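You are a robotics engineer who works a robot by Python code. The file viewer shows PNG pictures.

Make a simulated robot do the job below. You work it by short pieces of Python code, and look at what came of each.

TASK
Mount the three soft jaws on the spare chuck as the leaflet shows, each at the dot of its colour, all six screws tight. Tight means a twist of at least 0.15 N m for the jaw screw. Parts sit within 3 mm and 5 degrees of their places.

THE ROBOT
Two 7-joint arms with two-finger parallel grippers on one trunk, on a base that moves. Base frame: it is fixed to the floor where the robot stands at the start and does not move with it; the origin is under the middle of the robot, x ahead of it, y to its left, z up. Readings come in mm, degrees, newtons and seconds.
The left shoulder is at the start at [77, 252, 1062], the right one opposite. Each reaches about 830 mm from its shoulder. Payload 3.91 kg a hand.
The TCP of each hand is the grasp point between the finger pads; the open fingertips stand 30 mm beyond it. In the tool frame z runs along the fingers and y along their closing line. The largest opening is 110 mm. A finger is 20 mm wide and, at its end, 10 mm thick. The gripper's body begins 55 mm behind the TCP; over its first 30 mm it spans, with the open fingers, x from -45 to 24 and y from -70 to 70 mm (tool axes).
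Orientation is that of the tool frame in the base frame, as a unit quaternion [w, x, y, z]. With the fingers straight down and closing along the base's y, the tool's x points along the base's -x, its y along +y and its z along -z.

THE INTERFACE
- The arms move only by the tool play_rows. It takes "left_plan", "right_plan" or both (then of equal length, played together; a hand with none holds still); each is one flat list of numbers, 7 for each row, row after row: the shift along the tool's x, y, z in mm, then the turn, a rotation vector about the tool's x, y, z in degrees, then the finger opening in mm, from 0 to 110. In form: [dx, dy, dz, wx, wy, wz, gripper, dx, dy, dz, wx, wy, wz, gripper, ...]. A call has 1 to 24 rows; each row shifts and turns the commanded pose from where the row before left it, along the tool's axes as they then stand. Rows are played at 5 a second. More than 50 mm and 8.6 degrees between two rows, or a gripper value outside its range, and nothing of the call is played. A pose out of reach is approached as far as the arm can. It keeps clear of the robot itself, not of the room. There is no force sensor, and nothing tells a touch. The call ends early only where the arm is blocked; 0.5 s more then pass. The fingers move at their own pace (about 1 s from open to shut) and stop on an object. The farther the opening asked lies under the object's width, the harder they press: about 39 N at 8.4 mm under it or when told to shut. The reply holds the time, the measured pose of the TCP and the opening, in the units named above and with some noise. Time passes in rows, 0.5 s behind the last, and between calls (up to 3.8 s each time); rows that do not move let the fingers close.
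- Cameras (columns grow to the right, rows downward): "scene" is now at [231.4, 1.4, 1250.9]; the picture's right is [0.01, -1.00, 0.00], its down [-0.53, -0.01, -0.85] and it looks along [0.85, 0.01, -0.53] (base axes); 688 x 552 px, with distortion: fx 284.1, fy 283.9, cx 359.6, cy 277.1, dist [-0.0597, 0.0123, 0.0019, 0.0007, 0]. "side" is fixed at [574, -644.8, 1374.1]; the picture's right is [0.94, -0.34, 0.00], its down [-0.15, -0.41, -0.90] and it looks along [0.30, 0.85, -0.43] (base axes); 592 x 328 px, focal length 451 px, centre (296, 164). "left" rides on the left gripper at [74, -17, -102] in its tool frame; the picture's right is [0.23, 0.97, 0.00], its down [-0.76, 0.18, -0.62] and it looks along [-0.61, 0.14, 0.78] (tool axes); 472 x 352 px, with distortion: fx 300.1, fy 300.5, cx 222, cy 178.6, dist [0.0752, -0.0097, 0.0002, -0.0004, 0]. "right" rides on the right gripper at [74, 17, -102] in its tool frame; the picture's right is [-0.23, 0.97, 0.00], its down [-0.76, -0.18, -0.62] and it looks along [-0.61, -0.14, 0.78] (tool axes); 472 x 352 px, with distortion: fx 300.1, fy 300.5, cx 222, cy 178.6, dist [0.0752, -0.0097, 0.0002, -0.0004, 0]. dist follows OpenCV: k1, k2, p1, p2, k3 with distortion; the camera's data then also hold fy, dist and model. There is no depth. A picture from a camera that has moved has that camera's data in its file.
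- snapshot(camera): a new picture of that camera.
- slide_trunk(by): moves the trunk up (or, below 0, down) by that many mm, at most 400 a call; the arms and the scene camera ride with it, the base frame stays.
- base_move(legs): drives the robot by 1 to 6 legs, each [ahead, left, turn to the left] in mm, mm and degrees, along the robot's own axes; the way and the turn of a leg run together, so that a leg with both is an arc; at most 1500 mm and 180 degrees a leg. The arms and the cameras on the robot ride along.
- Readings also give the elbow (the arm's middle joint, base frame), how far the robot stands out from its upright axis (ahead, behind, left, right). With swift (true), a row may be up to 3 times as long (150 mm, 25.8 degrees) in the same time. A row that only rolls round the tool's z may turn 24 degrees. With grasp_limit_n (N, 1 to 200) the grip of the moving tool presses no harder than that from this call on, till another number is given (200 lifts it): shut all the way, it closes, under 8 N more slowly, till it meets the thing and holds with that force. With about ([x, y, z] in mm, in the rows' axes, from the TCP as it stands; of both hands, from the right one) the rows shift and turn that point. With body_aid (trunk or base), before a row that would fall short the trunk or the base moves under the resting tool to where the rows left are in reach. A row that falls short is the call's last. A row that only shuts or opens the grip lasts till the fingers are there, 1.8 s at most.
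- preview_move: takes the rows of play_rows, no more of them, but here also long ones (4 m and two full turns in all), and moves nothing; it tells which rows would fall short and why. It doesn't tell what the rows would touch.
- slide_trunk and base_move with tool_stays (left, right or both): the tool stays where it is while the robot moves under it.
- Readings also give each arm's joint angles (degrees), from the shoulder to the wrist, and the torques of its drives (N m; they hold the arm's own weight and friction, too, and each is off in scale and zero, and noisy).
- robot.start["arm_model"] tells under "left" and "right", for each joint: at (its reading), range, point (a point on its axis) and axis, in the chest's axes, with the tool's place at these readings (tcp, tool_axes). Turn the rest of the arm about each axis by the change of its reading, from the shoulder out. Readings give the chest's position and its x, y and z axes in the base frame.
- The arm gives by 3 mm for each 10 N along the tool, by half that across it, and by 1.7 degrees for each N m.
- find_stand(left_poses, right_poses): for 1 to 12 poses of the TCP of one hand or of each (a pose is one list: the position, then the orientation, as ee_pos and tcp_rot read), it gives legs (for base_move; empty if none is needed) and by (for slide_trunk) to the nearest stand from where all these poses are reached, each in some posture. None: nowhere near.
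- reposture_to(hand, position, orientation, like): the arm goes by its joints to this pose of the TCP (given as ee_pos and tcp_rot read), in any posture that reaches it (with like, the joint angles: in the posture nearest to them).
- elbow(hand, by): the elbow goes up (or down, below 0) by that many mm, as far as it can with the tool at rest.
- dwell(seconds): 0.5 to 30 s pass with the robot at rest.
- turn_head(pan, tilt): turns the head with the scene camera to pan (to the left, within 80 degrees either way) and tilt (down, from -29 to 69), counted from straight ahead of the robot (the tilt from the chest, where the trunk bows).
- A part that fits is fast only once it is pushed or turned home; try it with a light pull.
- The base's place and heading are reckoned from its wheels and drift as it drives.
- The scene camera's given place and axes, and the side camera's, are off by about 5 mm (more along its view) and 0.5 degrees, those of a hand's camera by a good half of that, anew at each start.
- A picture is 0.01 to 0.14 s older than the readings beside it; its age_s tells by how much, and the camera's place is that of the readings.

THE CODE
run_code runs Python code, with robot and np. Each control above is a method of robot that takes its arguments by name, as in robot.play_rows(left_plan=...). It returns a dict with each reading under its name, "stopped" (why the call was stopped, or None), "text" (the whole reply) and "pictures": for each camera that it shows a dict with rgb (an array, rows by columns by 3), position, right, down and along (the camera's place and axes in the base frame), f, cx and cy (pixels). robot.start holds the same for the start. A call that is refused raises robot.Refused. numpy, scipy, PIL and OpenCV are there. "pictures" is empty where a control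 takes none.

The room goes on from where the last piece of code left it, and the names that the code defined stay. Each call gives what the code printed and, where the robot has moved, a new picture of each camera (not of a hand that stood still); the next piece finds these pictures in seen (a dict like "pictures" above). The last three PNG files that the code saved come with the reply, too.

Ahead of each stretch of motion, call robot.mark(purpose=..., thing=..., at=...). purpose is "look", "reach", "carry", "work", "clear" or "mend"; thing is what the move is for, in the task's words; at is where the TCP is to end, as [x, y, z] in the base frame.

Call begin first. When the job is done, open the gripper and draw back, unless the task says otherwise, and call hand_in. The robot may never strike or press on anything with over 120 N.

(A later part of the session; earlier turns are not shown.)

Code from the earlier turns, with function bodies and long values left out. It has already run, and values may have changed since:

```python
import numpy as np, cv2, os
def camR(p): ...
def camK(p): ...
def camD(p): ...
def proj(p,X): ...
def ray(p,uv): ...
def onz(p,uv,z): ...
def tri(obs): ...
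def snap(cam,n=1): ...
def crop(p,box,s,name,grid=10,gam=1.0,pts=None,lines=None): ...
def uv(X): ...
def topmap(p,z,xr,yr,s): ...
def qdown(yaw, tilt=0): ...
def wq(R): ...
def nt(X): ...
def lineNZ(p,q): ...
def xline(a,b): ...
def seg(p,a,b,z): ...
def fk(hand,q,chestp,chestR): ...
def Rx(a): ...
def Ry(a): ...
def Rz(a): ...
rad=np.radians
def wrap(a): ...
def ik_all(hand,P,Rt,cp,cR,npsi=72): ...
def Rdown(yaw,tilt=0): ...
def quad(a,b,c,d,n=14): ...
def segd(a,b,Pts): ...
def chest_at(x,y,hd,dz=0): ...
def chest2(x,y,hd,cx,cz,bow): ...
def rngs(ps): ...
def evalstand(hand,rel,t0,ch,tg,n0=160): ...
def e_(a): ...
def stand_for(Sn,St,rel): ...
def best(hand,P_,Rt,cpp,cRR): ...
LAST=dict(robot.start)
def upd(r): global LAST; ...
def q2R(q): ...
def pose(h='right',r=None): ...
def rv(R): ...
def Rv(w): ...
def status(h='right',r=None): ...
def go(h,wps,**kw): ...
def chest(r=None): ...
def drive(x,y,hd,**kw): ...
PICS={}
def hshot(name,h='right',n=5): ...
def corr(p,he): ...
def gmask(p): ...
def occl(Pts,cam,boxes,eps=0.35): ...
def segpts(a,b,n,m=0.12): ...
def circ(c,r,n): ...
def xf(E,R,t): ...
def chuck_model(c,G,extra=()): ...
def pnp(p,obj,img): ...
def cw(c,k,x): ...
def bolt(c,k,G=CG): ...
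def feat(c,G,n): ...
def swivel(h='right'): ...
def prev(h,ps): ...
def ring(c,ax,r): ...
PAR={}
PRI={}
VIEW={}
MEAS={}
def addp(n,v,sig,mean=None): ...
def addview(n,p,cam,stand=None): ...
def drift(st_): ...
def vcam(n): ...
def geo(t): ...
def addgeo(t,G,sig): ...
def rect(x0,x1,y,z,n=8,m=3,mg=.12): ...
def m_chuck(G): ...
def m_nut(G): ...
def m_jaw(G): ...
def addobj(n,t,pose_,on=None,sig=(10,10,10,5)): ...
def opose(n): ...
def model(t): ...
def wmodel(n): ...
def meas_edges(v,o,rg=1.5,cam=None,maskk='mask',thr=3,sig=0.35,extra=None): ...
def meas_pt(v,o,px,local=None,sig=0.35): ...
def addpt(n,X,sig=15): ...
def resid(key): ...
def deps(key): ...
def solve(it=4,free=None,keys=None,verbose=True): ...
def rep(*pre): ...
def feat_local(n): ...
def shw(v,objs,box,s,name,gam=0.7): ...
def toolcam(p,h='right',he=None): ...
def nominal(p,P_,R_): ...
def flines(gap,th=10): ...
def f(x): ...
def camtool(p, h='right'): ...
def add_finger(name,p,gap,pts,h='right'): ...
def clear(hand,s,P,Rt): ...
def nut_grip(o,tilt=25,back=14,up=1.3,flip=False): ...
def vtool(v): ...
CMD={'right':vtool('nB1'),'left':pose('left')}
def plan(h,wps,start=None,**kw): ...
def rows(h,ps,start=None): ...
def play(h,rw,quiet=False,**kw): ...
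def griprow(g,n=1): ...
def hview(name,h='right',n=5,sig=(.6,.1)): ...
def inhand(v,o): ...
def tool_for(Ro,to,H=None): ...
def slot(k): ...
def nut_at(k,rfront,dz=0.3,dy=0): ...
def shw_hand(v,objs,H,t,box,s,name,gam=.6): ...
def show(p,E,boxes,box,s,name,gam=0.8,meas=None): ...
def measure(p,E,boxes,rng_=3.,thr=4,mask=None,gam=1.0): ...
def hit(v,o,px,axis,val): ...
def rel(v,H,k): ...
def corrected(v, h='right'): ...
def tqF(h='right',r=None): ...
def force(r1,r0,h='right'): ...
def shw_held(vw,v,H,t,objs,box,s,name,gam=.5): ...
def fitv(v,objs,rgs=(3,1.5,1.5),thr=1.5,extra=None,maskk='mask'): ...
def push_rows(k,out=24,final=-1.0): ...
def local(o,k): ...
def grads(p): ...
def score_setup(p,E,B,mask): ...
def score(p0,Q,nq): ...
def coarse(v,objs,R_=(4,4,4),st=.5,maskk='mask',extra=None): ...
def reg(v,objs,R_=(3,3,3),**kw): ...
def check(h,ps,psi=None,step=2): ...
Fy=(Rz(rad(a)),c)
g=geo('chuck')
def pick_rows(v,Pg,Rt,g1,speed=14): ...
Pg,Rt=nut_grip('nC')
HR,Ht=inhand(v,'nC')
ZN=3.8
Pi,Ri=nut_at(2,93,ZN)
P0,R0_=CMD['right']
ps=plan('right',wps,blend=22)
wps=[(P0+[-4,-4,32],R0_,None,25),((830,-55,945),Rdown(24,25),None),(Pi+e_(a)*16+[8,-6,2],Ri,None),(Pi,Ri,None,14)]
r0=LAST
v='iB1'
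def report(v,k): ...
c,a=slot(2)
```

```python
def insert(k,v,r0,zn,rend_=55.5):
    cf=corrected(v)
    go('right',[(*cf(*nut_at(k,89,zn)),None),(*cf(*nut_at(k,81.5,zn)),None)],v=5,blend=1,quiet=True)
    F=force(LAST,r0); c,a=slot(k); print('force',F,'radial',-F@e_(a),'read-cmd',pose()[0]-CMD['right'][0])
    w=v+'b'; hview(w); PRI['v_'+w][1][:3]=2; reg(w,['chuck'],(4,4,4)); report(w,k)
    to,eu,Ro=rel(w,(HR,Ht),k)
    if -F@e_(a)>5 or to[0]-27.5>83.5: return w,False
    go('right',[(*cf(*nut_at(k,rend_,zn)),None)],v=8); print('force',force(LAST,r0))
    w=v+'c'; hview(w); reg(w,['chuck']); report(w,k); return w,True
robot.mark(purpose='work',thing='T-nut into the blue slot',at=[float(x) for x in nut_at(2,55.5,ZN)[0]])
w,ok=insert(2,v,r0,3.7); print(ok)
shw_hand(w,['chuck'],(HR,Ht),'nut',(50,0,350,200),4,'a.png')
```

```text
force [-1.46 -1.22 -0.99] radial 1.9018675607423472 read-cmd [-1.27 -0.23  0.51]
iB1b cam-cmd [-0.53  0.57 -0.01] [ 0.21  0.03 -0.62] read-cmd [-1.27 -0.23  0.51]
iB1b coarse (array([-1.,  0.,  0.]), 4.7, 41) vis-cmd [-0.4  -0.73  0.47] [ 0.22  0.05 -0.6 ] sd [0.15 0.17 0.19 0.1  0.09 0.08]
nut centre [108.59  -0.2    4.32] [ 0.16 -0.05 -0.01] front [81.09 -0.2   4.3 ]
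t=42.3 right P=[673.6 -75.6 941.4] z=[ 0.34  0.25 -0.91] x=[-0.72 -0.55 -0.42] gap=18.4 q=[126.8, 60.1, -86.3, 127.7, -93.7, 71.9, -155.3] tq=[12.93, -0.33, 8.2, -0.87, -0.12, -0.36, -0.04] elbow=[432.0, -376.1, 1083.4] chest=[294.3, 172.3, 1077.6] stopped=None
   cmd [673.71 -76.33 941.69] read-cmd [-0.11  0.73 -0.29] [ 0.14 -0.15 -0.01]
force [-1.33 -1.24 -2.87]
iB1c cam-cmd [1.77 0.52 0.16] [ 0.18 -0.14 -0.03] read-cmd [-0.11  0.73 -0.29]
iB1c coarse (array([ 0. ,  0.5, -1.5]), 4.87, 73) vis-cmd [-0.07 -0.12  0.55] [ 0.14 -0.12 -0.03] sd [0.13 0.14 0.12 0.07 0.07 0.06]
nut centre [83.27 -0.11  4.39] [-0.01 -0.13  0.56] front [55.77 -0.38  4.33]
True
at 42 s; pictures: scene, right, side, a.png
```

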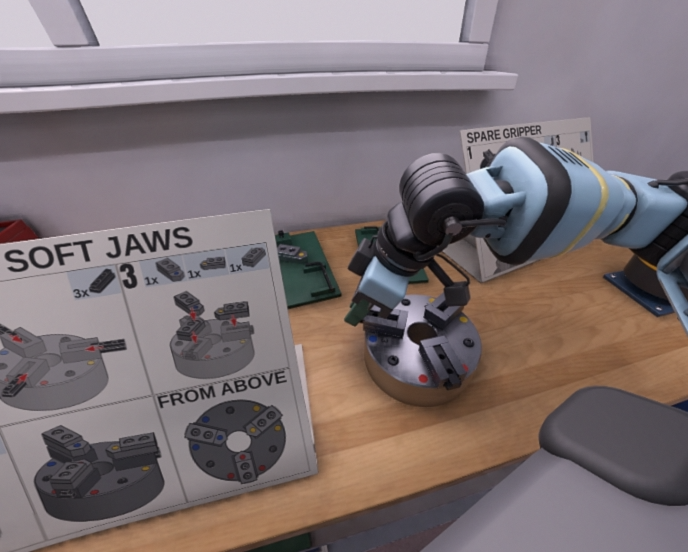

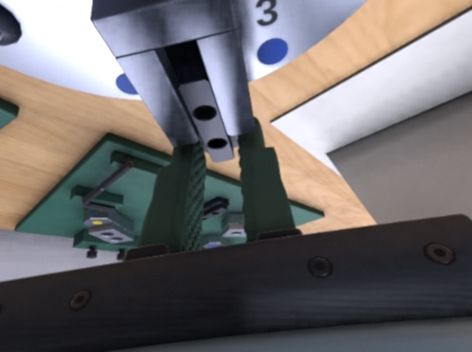

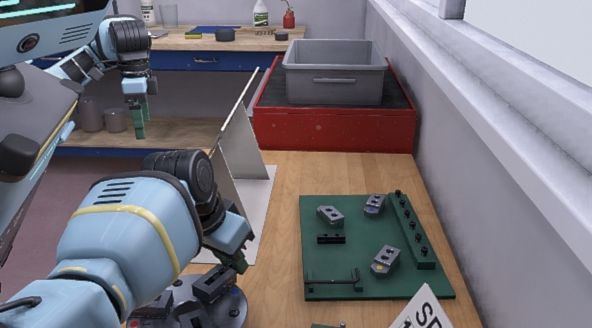

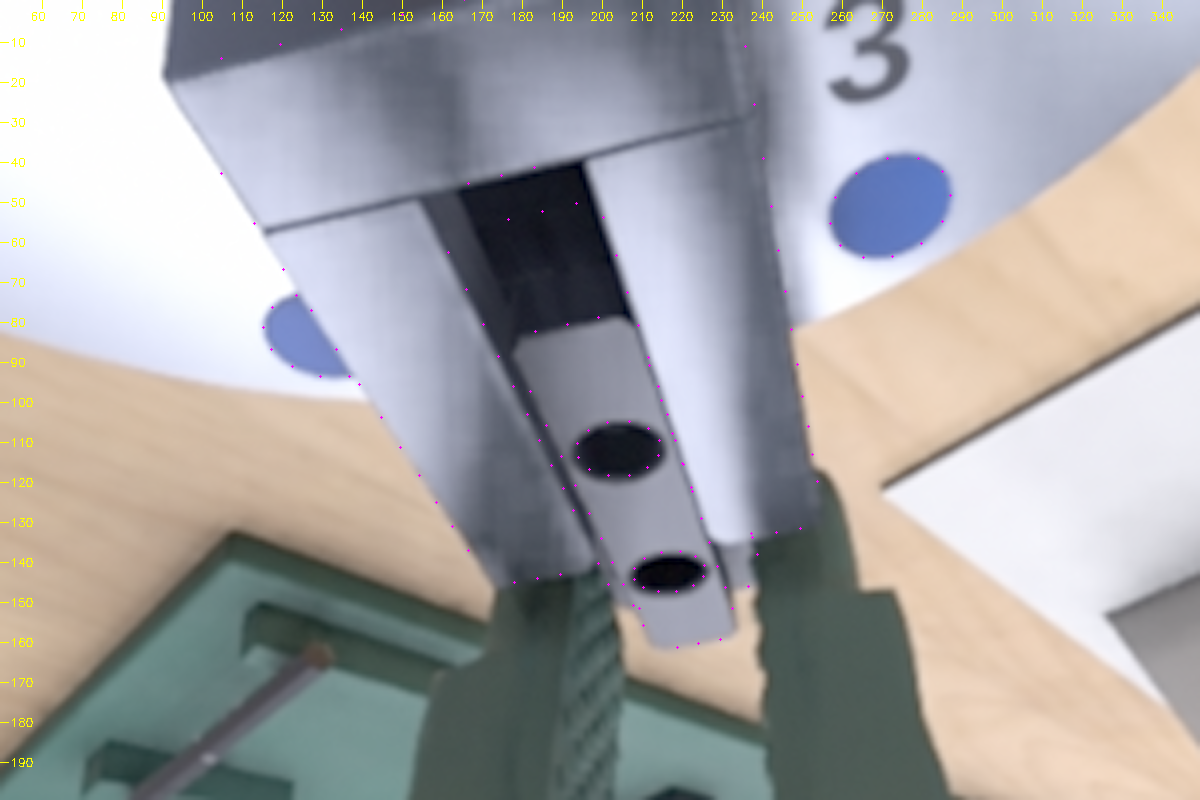

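```python
play('right',push_rows(2,25,-0.6)); print('force by hand',force(LAST,r0))
v='iB5'; p=hview(v); PRI['v_'+v][1][:3]=3; reg(v,['chuck'],(4,4,4))
c,a=slot(2); addobj('NB','nut',[*(c+e_(a)*66)[:2],0,a],'floorz',(3,3,.05,1)); PAR['floorz'][0]=c[2]+4.2
for rg in (3,1.5): meas_edges(v,'NB',rg,thr=2); solve(2,free=['o_NB'],verbose=False)
print(local('NB',2)); del MEAS[(v,'NB')]
shw(v,['chuck','NB'],(50,0,350,200),4,'a.png')
Pg,Rt=nut_grip('nA',10,back=17); P0,R0_=CMD['right']
wps=[(P0+e_(a)*14,R0_,None,15),(P0+e_(a)*14+[50,-22,8],Rdown(28,24),20),((850,-40,940),Rdown(-5,14),42),(Pg+[0,0,26],Rt,42,25)]
ps=plan('right',wps,blend=18); check('right',ps); prev('right',ps)
```

```text
t=45.7 right P=[674.8 -73.8 942.6] z=[ 0.35  0.25 -0.9 ] x=[-0.72 -0.55 -0.43] gap=0.0 q=[126.1, 60.0, -85.5, 127.7, -94.1, 71.9, -155.2] tq=[11.41, 1.51, 6.66, 0.34, 0.4, 0.99, -0.05] elbow=[433.0, -375.6, 1081.6] chest=[293.9, 173.6, 1076.8] stopped=None
   cmd [673.24 -76.69 941.69] read-cmd [1.56 2.89 0.91] [ 0.28 -0.48 -0.1 ]
force by hand [-8.42 -5.99 -4.36]
iB5 cam-cmd [2.52 2.3  0.84] [ 0.23 -0.34  0.01] read-cmd [1.56 2.89 0.91]
iB5 coarse (array([0. , 0.5, 1. ]), 4.65, 73) vis-cmd [2.39 2.05 0.6 ] [ 0.2  -0.31 -0.02] sd [0.13 0.15 0.12 0.07 0.07 0.06]
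(array([65.91, -0.15,  4.19]), np.float64(-0.0011605386084170277))
[682. -72. 942.] psi 90.0 [ 130   59  -90  126  -93   70 -156] arm 109 hand 50 
[735. -87. 949.] psi 90.0 [ 130   54  -90  115  -94   73 -152] arm 96 hand 59 
[791. -66. 945.] psi 90.0 [ 128   41  -89  101  -96   80 -138] arm 60 hand 42 
[844. -42. 940.] psi 90.0 [ 128   28  -89   82  -97   85 -129] arm 51 hand 50 
[882. -12. 928.] psi 90.0 [ 126   17  -89   66  -97   87 -126] arm 42 hand 74 
[907.  10. 918.] psi 90.0 [ 125    7  -89   50  -96   87 -126] arm 36 hand 93 
11 rows: every row is in reach
at 46 s; pictures: scene, right, side, a.png
```

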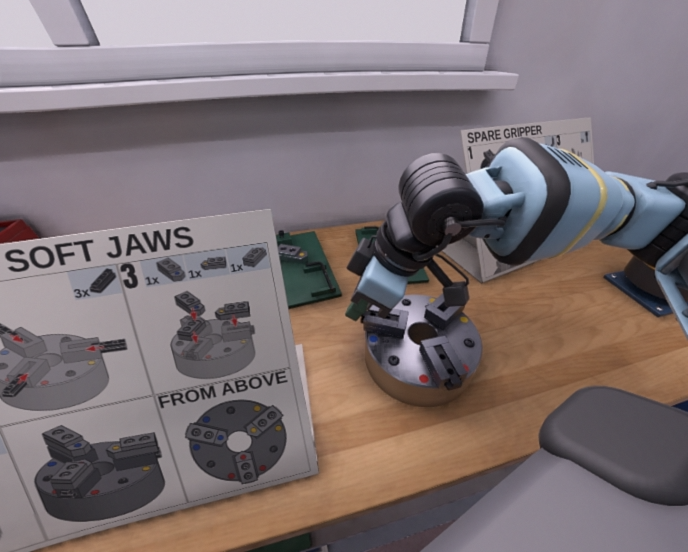

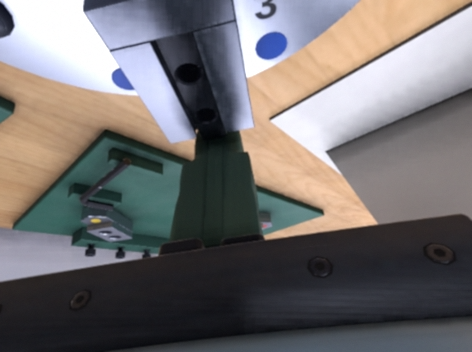

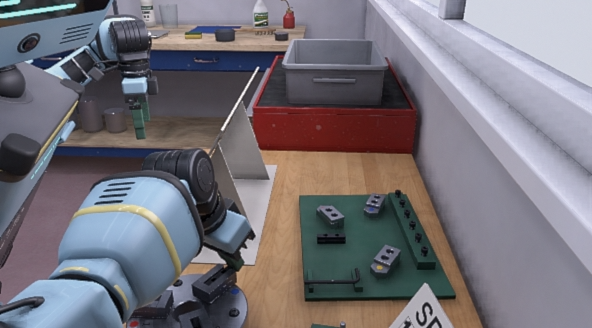

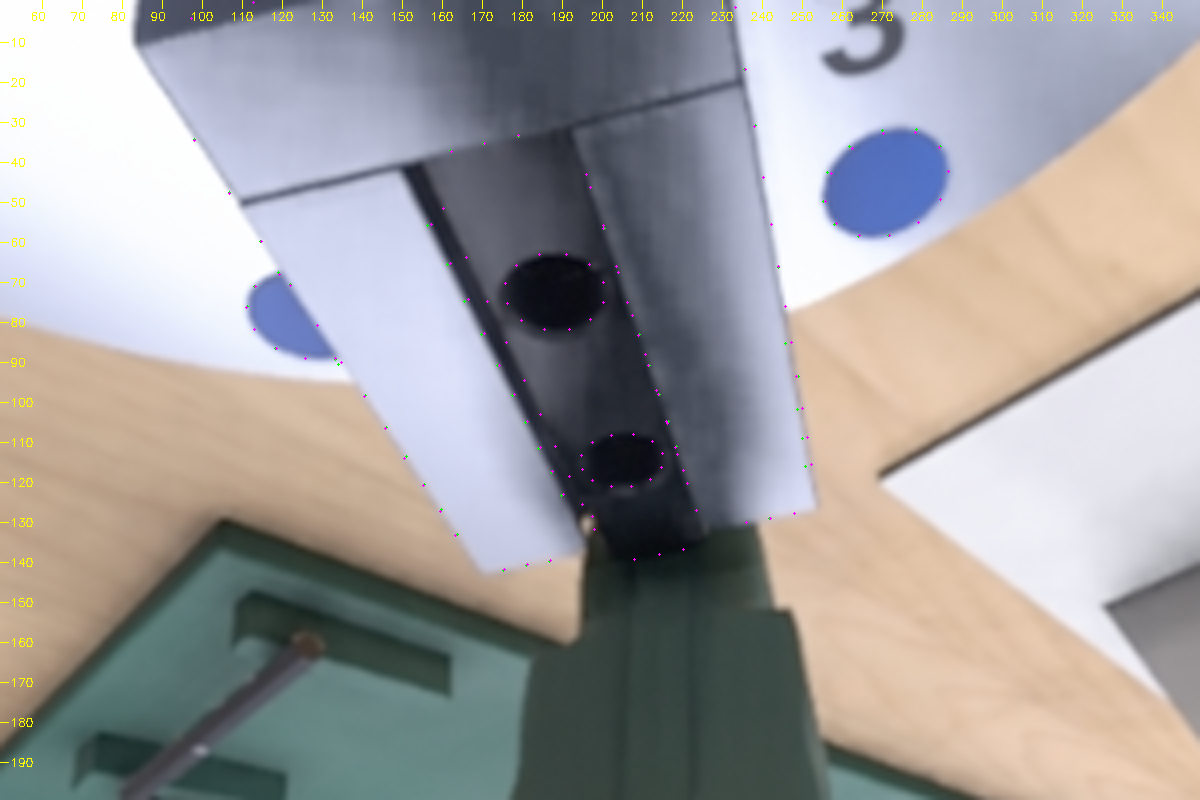

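```python
Pg,Rt=nut_grip('nA',10,back=14)
wps[-1]=(Pg+[0,0,26],Rt,42,25)
robot.mark(purpose='reach',thing='T-nut for the yellow jaw',at=[float(x) for x in Pg])
go('right',wps,blend=18)
v='nA1'; p=hview(v); reg(v,['nA','jY'],maskk='body')
shw(v,['nA','jY'],(0,0,472,260),2.5,'a.png',.55)
print(swivel(),clear('right',min(ik_all('right',*CMD['right'],*chest(),72),key=lambda s:np.abs(s['q']-LAST['right_joint angles'])[:6].sum()),*CMD['right']))
```

```text
t=48.5 right P=[905.8   9.6 918.5] z=[ 0.17 -0.05 -0.98] x=[-0.93  0.32 -0.18] gap=42.0 q=[128.1, 7.4, -92.4, 50.8, -92.9, 86.2, -125.1] tq=[22.68, 0.81, 6.64, -0.74, -0.22, -0.25, 0.01] elbow=[608.8, -135.3, 1089.6] chest=[294.7, 172.2, 1069.4] stopped=None
   cmd [904.61  10.46 918.2 ] read-cmd [ 1.19 -0.86  0.3 ] [ 0.11 -0.25 -0.25]
nA1 cam-cmd [ 2.51 -0.39 -0.11] [ 0.09 -0.21 -0.11] read-cmd [ 1.19 -0.86  0.3 ]
nA1 coarse (array([ 0.5, -0.5,  0.5]), 1.51, 155) vis-cmd [ 1.38  0.12 -0.02] [ 0.14 -0.23 -0.17] sd [0.19 0.25 0.16 0.08 0.06 0.05]
85.0 (np.float64(34.29623685196766), np.float64(90.85192654743435))
at 49 s; pictures: scene, right, side, a.png
```

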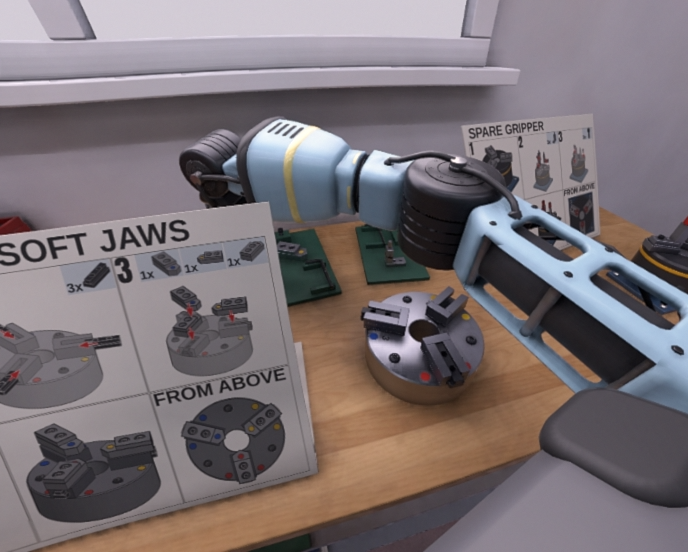

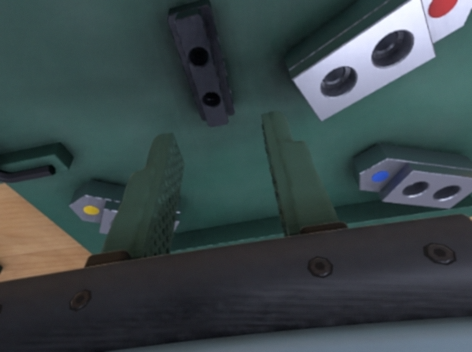

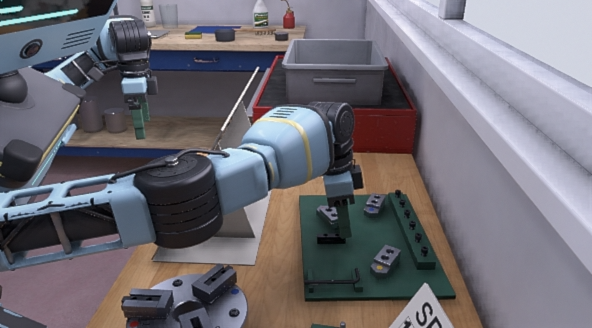

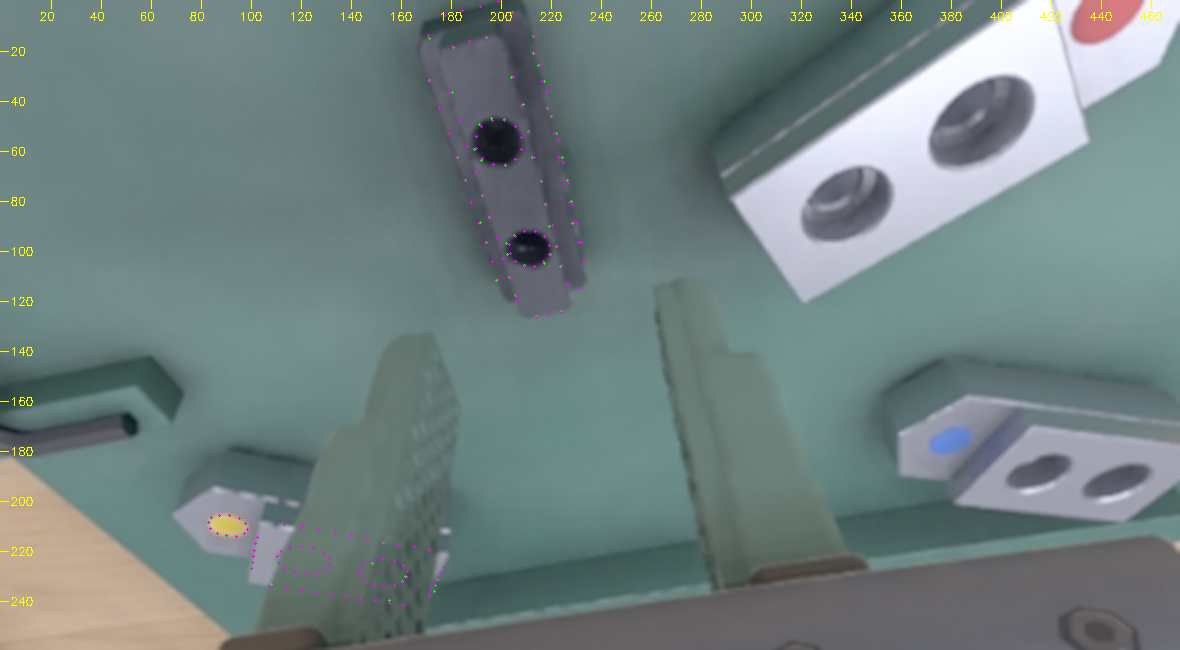

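```python
def fmask(p,h='right',dil=5):
    tc=toolcam(p,h); g=p['gap']/2; m=np.zeros(p['rgb'].shape[:2],np.uint8)
    for s in(-1,1):
        for (x,y0,y1,z0,z1) in [(10.3,0,10.8,8,30.3),(12,0,17.5,-40,13)]:
            c_=np.array([(a*x,s*(g+y),z) for a in(-1,1) for y in(y0,y1) for z in np.linspace(z0,z1,4)])
            cv2.fillConvexPoly(m,cv2.convexHull(proj(tc,c_).round().astype(np.int32)),1)
    return cv2.dilate(m,np.ones((dil,dil)))>0
_addview=addview
def addview(n,p,cam,stand=None):
    _addview(n,p,cam,stand)
    if cam in('left','right') and 'gap' in p: p['mask']=p['body']=gmask(p)[0]|fmask(p,cam)
for n,p in VIEW.items():
    if p['cam']=='right' and n[0]!='F': p['mask']=p['body']=gmask(p)[0]|fmask(p)
addobj('jR','jaw',[914,77,0,97],'matz',(10,10,.05,5)); addobj('jB','jaw',[1026,94,0,-136],'matz',(10,10,.05,5))
for vv,o,a_,b_ in [('nA1','jR',(338.4,81),(392.2,48)),('nA1','jB',(446.5,192.3),(415.3,188.3)),('D0','jR',(334,214.6),(328.5,209.6)),('D0','jB',(376.7,196.8),(373.7,201.3)),('nC1','jB',(353.5,171),(340.4,160.7))]:
    meas_pt(vv,o,a_,'(-hs,0,H)',.6); meas_pt(vv,o,b_,'(hs,0,H)',.6)
solve(3,free=['o_jR','o_jB'])
for vv in('nA1','nC1'):
    for o in('jR','jB','jY'): meas_edges(vv,o,2)
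meas_edges('nA1','nA',1.5)
solve(3); rep('he_r','o_j','o_nA','o_c','g_j','matz')
R,t=opose('jR'); g=geo('jaw'); Rn,tn_=opose('nA')
print([Rn.T@(R@np.array([-g['xr'],s*g['w'],0])+t-tn_) for s in(-1,1)])
Pg,Rt=nut_grip('nA',10,back=14); play('right',pick_rows('nA1',Pg,Rt,26))
v='nA2'; p=hview(v); reg(v,['jY','jR','jB','nA'])
HR,Ht=inhand(v,'nA'); print(HR,Ht); del MEAS[(v,'nA')]
shw(v,['nA','jR','jB'],(140,0,472,240),3.5,'a.png',.55)
```

```text
median px 0.124 last step 0.024
median px 0.187 last step 0.041
he_right [ 0.08 -3.61  0.85  0.36  0.33 -0.24] +- [0.18 0.24 0.33 0.05 0.07 0.05]
matz [859.9] +- [0.53]
o_chuck [ 599.51 -132.59  905.65  157.06] +- [0.27 0.27 0.47 0.07]
o_nA [886.78  16.36  -0.01 -18.55] +- [0.4  0.27 0.05 0.11]
g_jaw {'xr': 26.21, 'xf': 24.01, 'w': 15.43, 'H': 22.83, 'hs': 11.01, 'cr': 7.06, 'xd': 32.02, 'hn': 15.47, 'dr': 4.99} +- [0.11 0.1  0.07 0.21 0.05 0.04 0.13 0.21 0.05]
o_jY [ 951.32  -84.41    0.01 -142.77] +- [0.53 0.42 0.05 0.21]
o_jR [914.08  79.04  -0.02  97.15] +- [0.49 0.39 0.05 0.17]
o_jB [1025.77   96.26    0.01 -133.41] +- [0.82 0.48 0.05 0.18]
[array([31.21, 51.17, -0.01]), array([ 3.4 , 37.79, -0.01])]
t=50.3 right P=[904.3  11.  892.7] z=[ 0.16 -0.06 -0.98] x=[-0.93  0.32 -0.17] gap=18.5 q=[125.9, 7.8, -93.3, 51.9, -94.0, 84.3, -124.2] tq=[22.83, -0.51, 6.92, -1.14, -0.11, -0.09, -0.06] elbow=[609.7, -138.2, 1078.9] chest=[294.7, 172.2, 1069.4] stopped=None
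   cmd [902.99  10.36 892.47] read-cmd [1.31 0.64 0.23] [-0.05 -0.14 -0.3 ]
nA2 cam-cmd [ 2.1  -1.03 -1.  ] [-0.06 -0.12 -0.3 ] read-cmd [1.31 0.64 0.23]
nA2 coarse (array([0.5, 0. , 0.5]), 3.01, 168) vis-cmd [ 1.64  0.05 -0.58] [ 0.04 -0.14 -0.15] sd [0.1  0.12 0.06 0.04 0.04 0.02]
[[-0.98  0.   -0.17]
 [ 0.    1.   -0.  ]
 [ 0.17 -0.   -0.98]] [24.08  0.02 28.25]
at 50 s; pictures: scene, right, side, a.png
```

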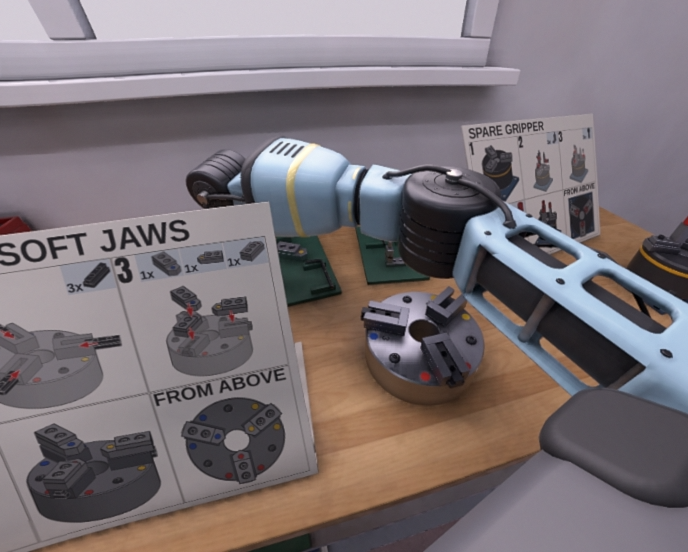

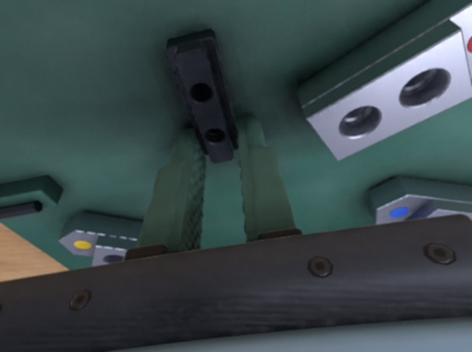

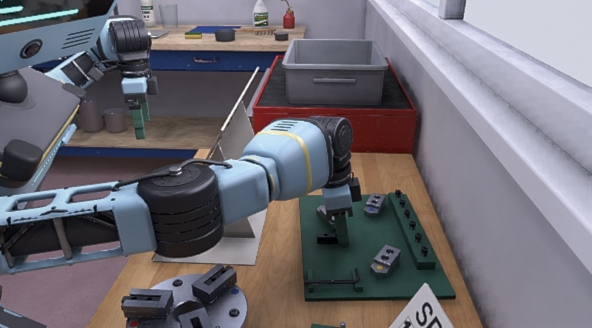

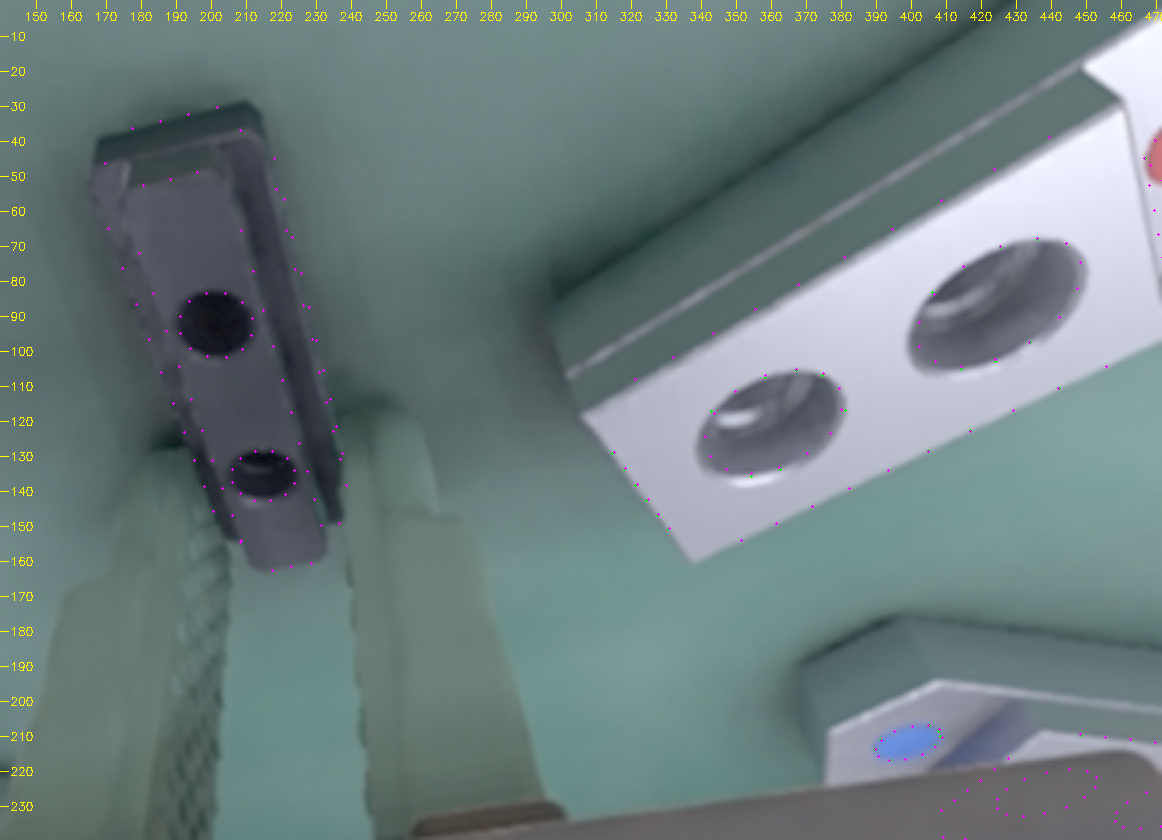

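```python
ZN=4.0
Pi,Ri=nut_at(1,93,ZN); P0,R0_=CMD['right']; c,a=slot(1)
print(tri([(vcam('S0'),(466.5,273.5)),(vcam('D0'),(342.5,322.5))]))
wps=[(P0+[0,-8,36],R0_,None,25),((810,-110,975),Rdown(-35,10),None),((690,-235,985),Rdown(-70,10),None),(Pi+e_(a)*12+[0,0,32],Ri,None),(Pi+e_(a)*4,Ri,None,22),(Pi,Ri,None,12)]
ps=plan('right',wps,blend=20); check('right',ps); prev('right',ps)
```

```text
(array([ 791.64, -238.86,  918.06]), [array([-0.2, -0.4]), array([-0.3,  0.7])])
[900.  -0. 925.] psi 90.0 [ 127   10  -89   54  -96   89 -124] arm 38 hand 87 
[854. -57. 953.] psi 90.0 [ 130   24  -88   73  -94   93 -112] arm 62 hand 59 
[ 798. -122.  976.] psi 90.0 [134  37 -89  88 -91  97 -99] arm 103 hand 45 
[ 743. -180.  981.] psi 90.0 [137  49 -91  99 -89 100 -84] arm 135 hand 73 
[ 685. -238.  984.] psi 90.0 [142  61 -96 107 -87 102 -72] arm 154 hand 123 
[ 623. -279.  970.] psi 90.0 [ 151   73 -106  116  -86  102  -64] arm 171 hand 95 
[ 617. -271.  942.] psi 90.0 [ 144   74 -102  119  -89  100  -60] arm 165 hand 96 
14 rows: every row is in reach
at 50 s; pictures: scene, side
```

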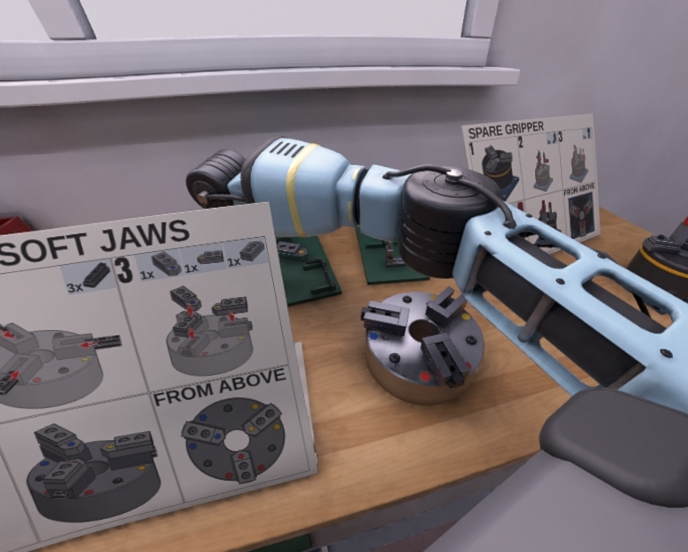

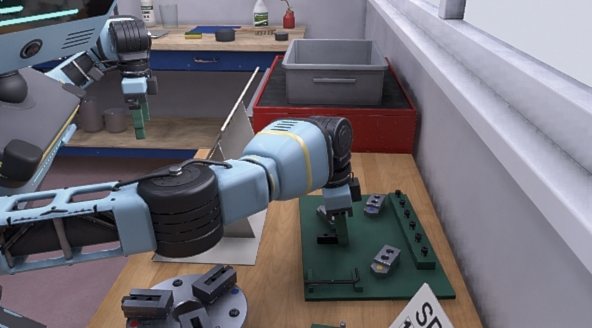

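```python
robot.mark(purpose='carry',thing='T-nut for the yellow jaw',at=[float(x) for x in nut_at(1,55,ZN)[0]])
play('right',rows('right',ps)); r0=LAST
v='iY1'; p=hview(v); reg(v,['chuck']); report(v,1)
shw_hand(v,['chuck'],(HR,Ht),'nut',(70,0,290,170),5,'a.png')
```

```text
t=53.5 right P=[ 615.4 -270.4  940.9] z=[ 0.02 -0.17 -0.98] x=[-0.12  0.98 -0.18] gap=18.5 q=[134.6, 74.2, -91.1, 119.8, -90.6, 102.7, -59.6] tq=[11.43, -2.92, 8.54, -1.27, -0.06, -0.04, -0.08] elbow=[357.2, -404.8, 1083.0] chest=[294.6, 172.2, 1069.9] stopped=None
   cmd [ 616.68 -270.97  941.65] read-cmd [-1.28  0.57 -0.75] [-0.06 -0.17 -0.19]
iY1 cam-cmd [-0.96  0.3  -0.3 ] [ 0.08 -0.19 -0.19] read-cmd [-1.28  0.57 -0.75]
iY1 coarse (array([ 0. ,  0.5, -1.5]), 3.63, 8) vis-cmd [-1.22  0.47 -0.38] [ 0.09 -0.18 -0.22] sd [0.22 0.27 0.49 0.1  0.09 0.09]
nut centre [119.97  -0.97   3.64] [ 0.19  0.07 -0.22] front [92.47 -0.87  3.68]
at 54 s; pictures: scene, right, side, a.png
```

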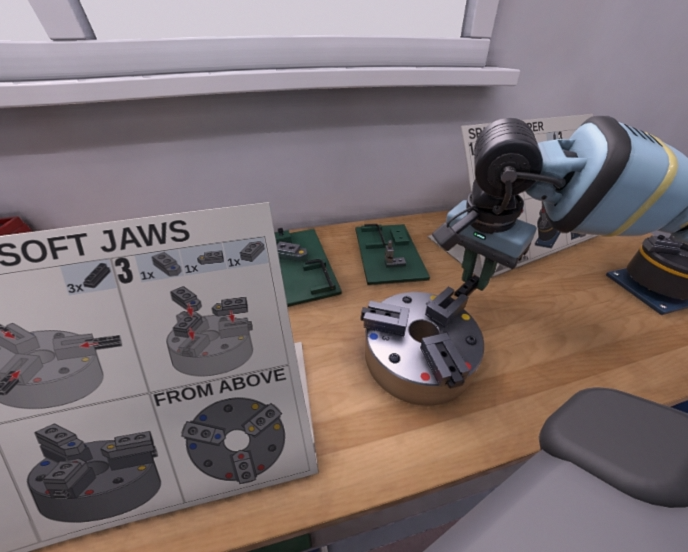

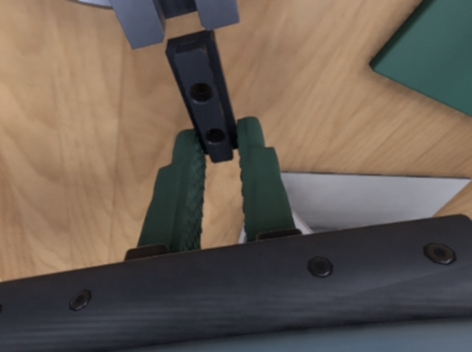

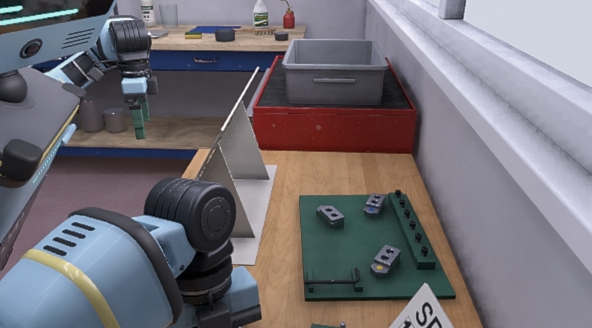

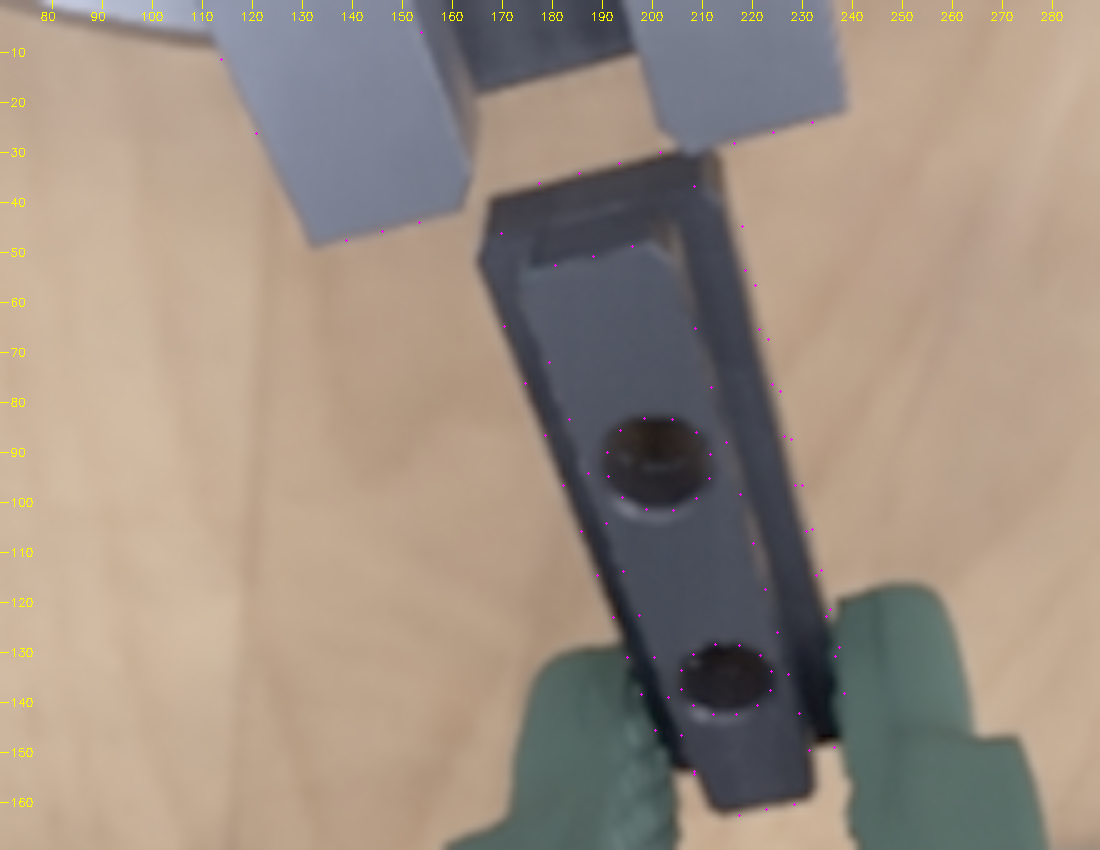

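```python
c,a=slot(1); Rl=Rz(rad(120))
meas_pt(v,'chuck',(132,49.3),tuple(Rl@[86,-18,21.5]),.4); meas_pt(v,'chuck',(239.2,22),tuple(Rl@[86,18,21.5]),.4)
solve(2,free=['v_'+v]); report(v,1)
robot.mark(purpose='work',thing='T-nut into the yellow slot',at=[float(x) for x in nut_at(1,54.5,ZN)[0]])
w,ok=insert(1,v,r0,3.7,54.5); print(ok)
shw_hand(w,['chuck'],(HR,Ht),'nut',(50,0,350,200),4,'a.png')
```

```text
median px 0.099 last step 0.058
nut centre [119.8   -0.85   4.09] [ 0.19  0.07 -0.23] front [92.3  -0.74  4.13]
force [-0.06 -1.   -1.13] radial -0.9857778880538761 read-cmd [-0.09  2.32 -0.08]
iY1b cam-cmd [0.04 1.17 0.88] [-0.12 -0.15 -0.32] read-cmd [-0.09  2.32 -0.08]
iY1b coarse (array([-1. ,  0.5,  0. ]), 3.46, 26) vis-cmd [-1.16  1.06  0.64] [-0.1  -0.2  -0.39] sd [0.18 0.19 0.26 0.1  0.09 0.08]
nut centre [108.83   0.06   4.2 ] [-0.01 -0.19 -0.16] front [81.33  0.14  4.11]
t=56.7 right P=[ 612.7 -231.9  941.7] z=[ 0.02 -0.18 -0.98] x=[-0.12  0.98 -0.18] gap=18.5 q=[135.2, 70.3, -91.9, 123.5, -88.8, 102.8, -51.9] tq=[10.5, -2.98, 7.04, -0.67, 0.12, -0.08, 0.0] elbow=[377.6, -397.0, 1088.9] chest=[294.3, 172.4, 1071.4] stopped=None
   cmd [ 613.07 -233.42  941.28] read-cmd [-0.37  1.52  0.42] [-0.23 -0.13 -0.44]
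force [-1.13  0.79 -3.28]
iY1c cam-cmd [0.12 1.38 0.38] [-0.19 -0.22 -0.41] read-cmd [-0.37  1.52  0.42]
iY1c coarse (array([-1.,  0.,  1.]), 3.38, 65) vis-cmd [-0.98  0.74  0.56] [-0.21 -0.24 -0.47] sd [0.15 0.2  0.15 0.09 0.07 0.06]
nut centre [82.24  0.24  4.09] [ 0.02 -0.31 -0.25] front [54.74  0.36  3.94]
True
at 57 s; pictures: scene, right, side, a.png
```

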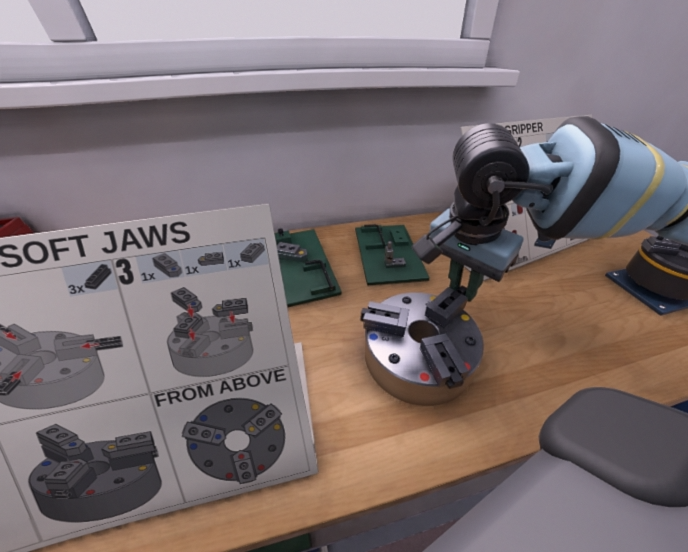

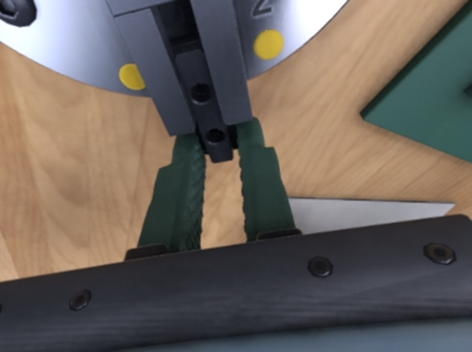

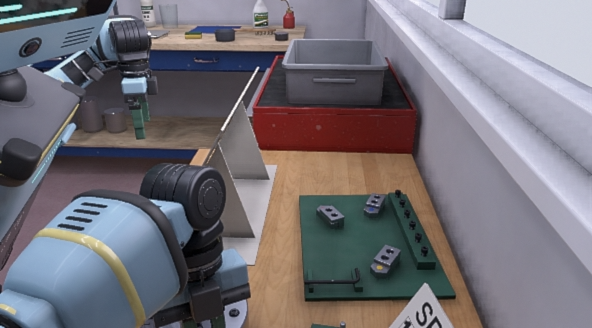

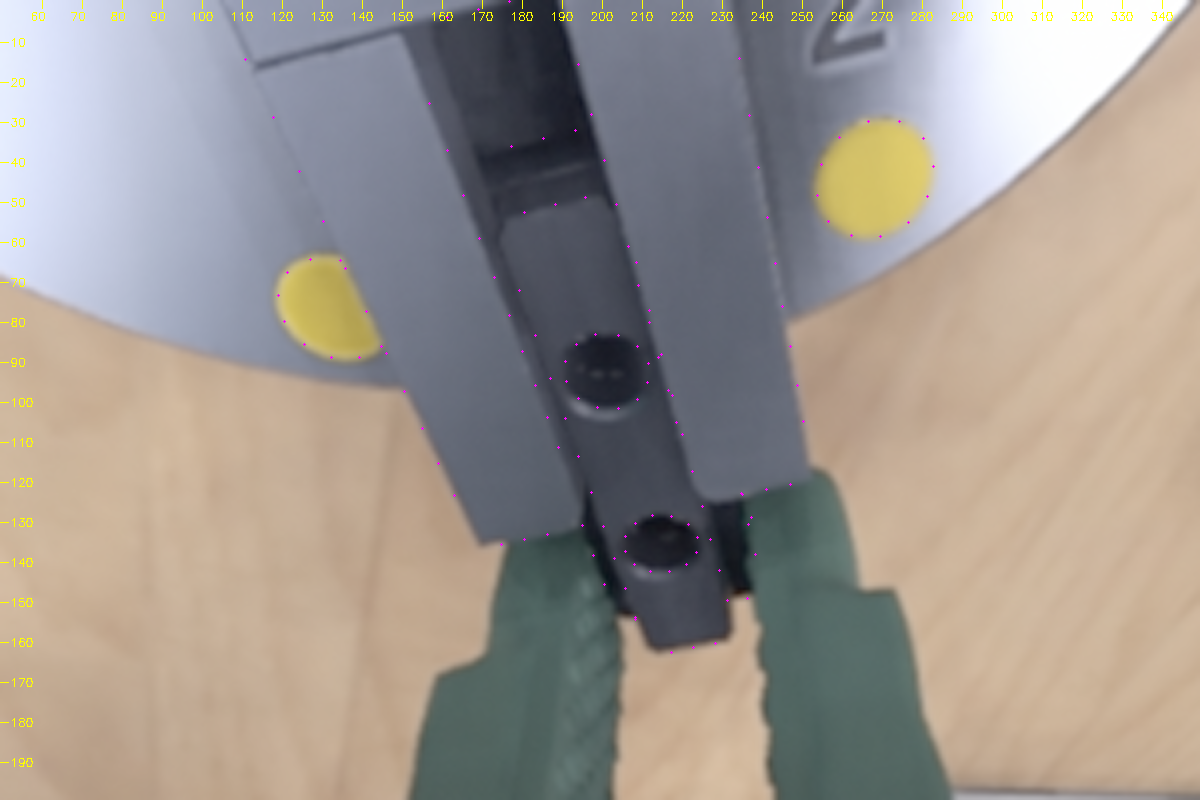

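```python
play('right',push_rows(1,20,-3.9)); print('force by hand',force(LAST,r0))
v='iY5'; p=hview(v); PRI['v_'+v][1][:3]=3; reg(v,['chuck'],(4,4,4))
c,a=slot(1); addobj('NY','nut',[*(c+e_(a)*66)[:2],0,a],'floorz',(3,3,.05,1))
for rg in (3,1.5): meas_edges(v,'NY',rg,thr=2); solve(2,free=['o_NY'],verbose=False)
print(local('NY',1)); del MEAS[(v,'NY')]
shw(v,['chuck','NY'],(50,0,350,200),4,'a.png')
crop(PICS['nC2'],(295,0,472,230),5,'b.png',gam=.55)
crop(PICS['nA1'],(275,0,472,215),5,'c.png',gam=.6)
```

```text
t=60.3 right P=[ 610.9 -231.7  940.8] z=[ 0.02 -0.18 -0.98] x=[-0.12  0.98 -0.18] gap=0.3 q=[134.3, 70.2, -90.9, 123.8, -89.1, 103.2, -51.4] tq=[10.44, -4.68, 7.95, 0.49, 1.05, -0.82, 0.01] elbow=[377.3, -398.8, 1088.9] chest=[293.6, 171.6, 1071.2] stopped=None
   cmd [ 612.59 -229.55  941.28] read-cmd [-1.69 -2.15 -0.48] [-0.55 -0.15 -0.44]
force by hand [-1.59  6.83 -2.19]
iY5 cam-cmd [-0.16 -2.69 -0.69] [-0.4  -0.19 -0.54] read-cmd [-1.69 -2.15 -0.48]
iY5 coarse (array([0., 1., 0.]), 3.36, 74) vis-cmd [-0.99 -2.62 -0.23] [-0.35 -0.24 -0.57] sd [0.15 0.2  0.14 0.09 0.07 0.06]
(array([66.24, -0.03,  3.46]), np.float64(-0.06626917639084695))
at 60 s; pictures: scene, right, side, a.png, b.png, c.png
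```

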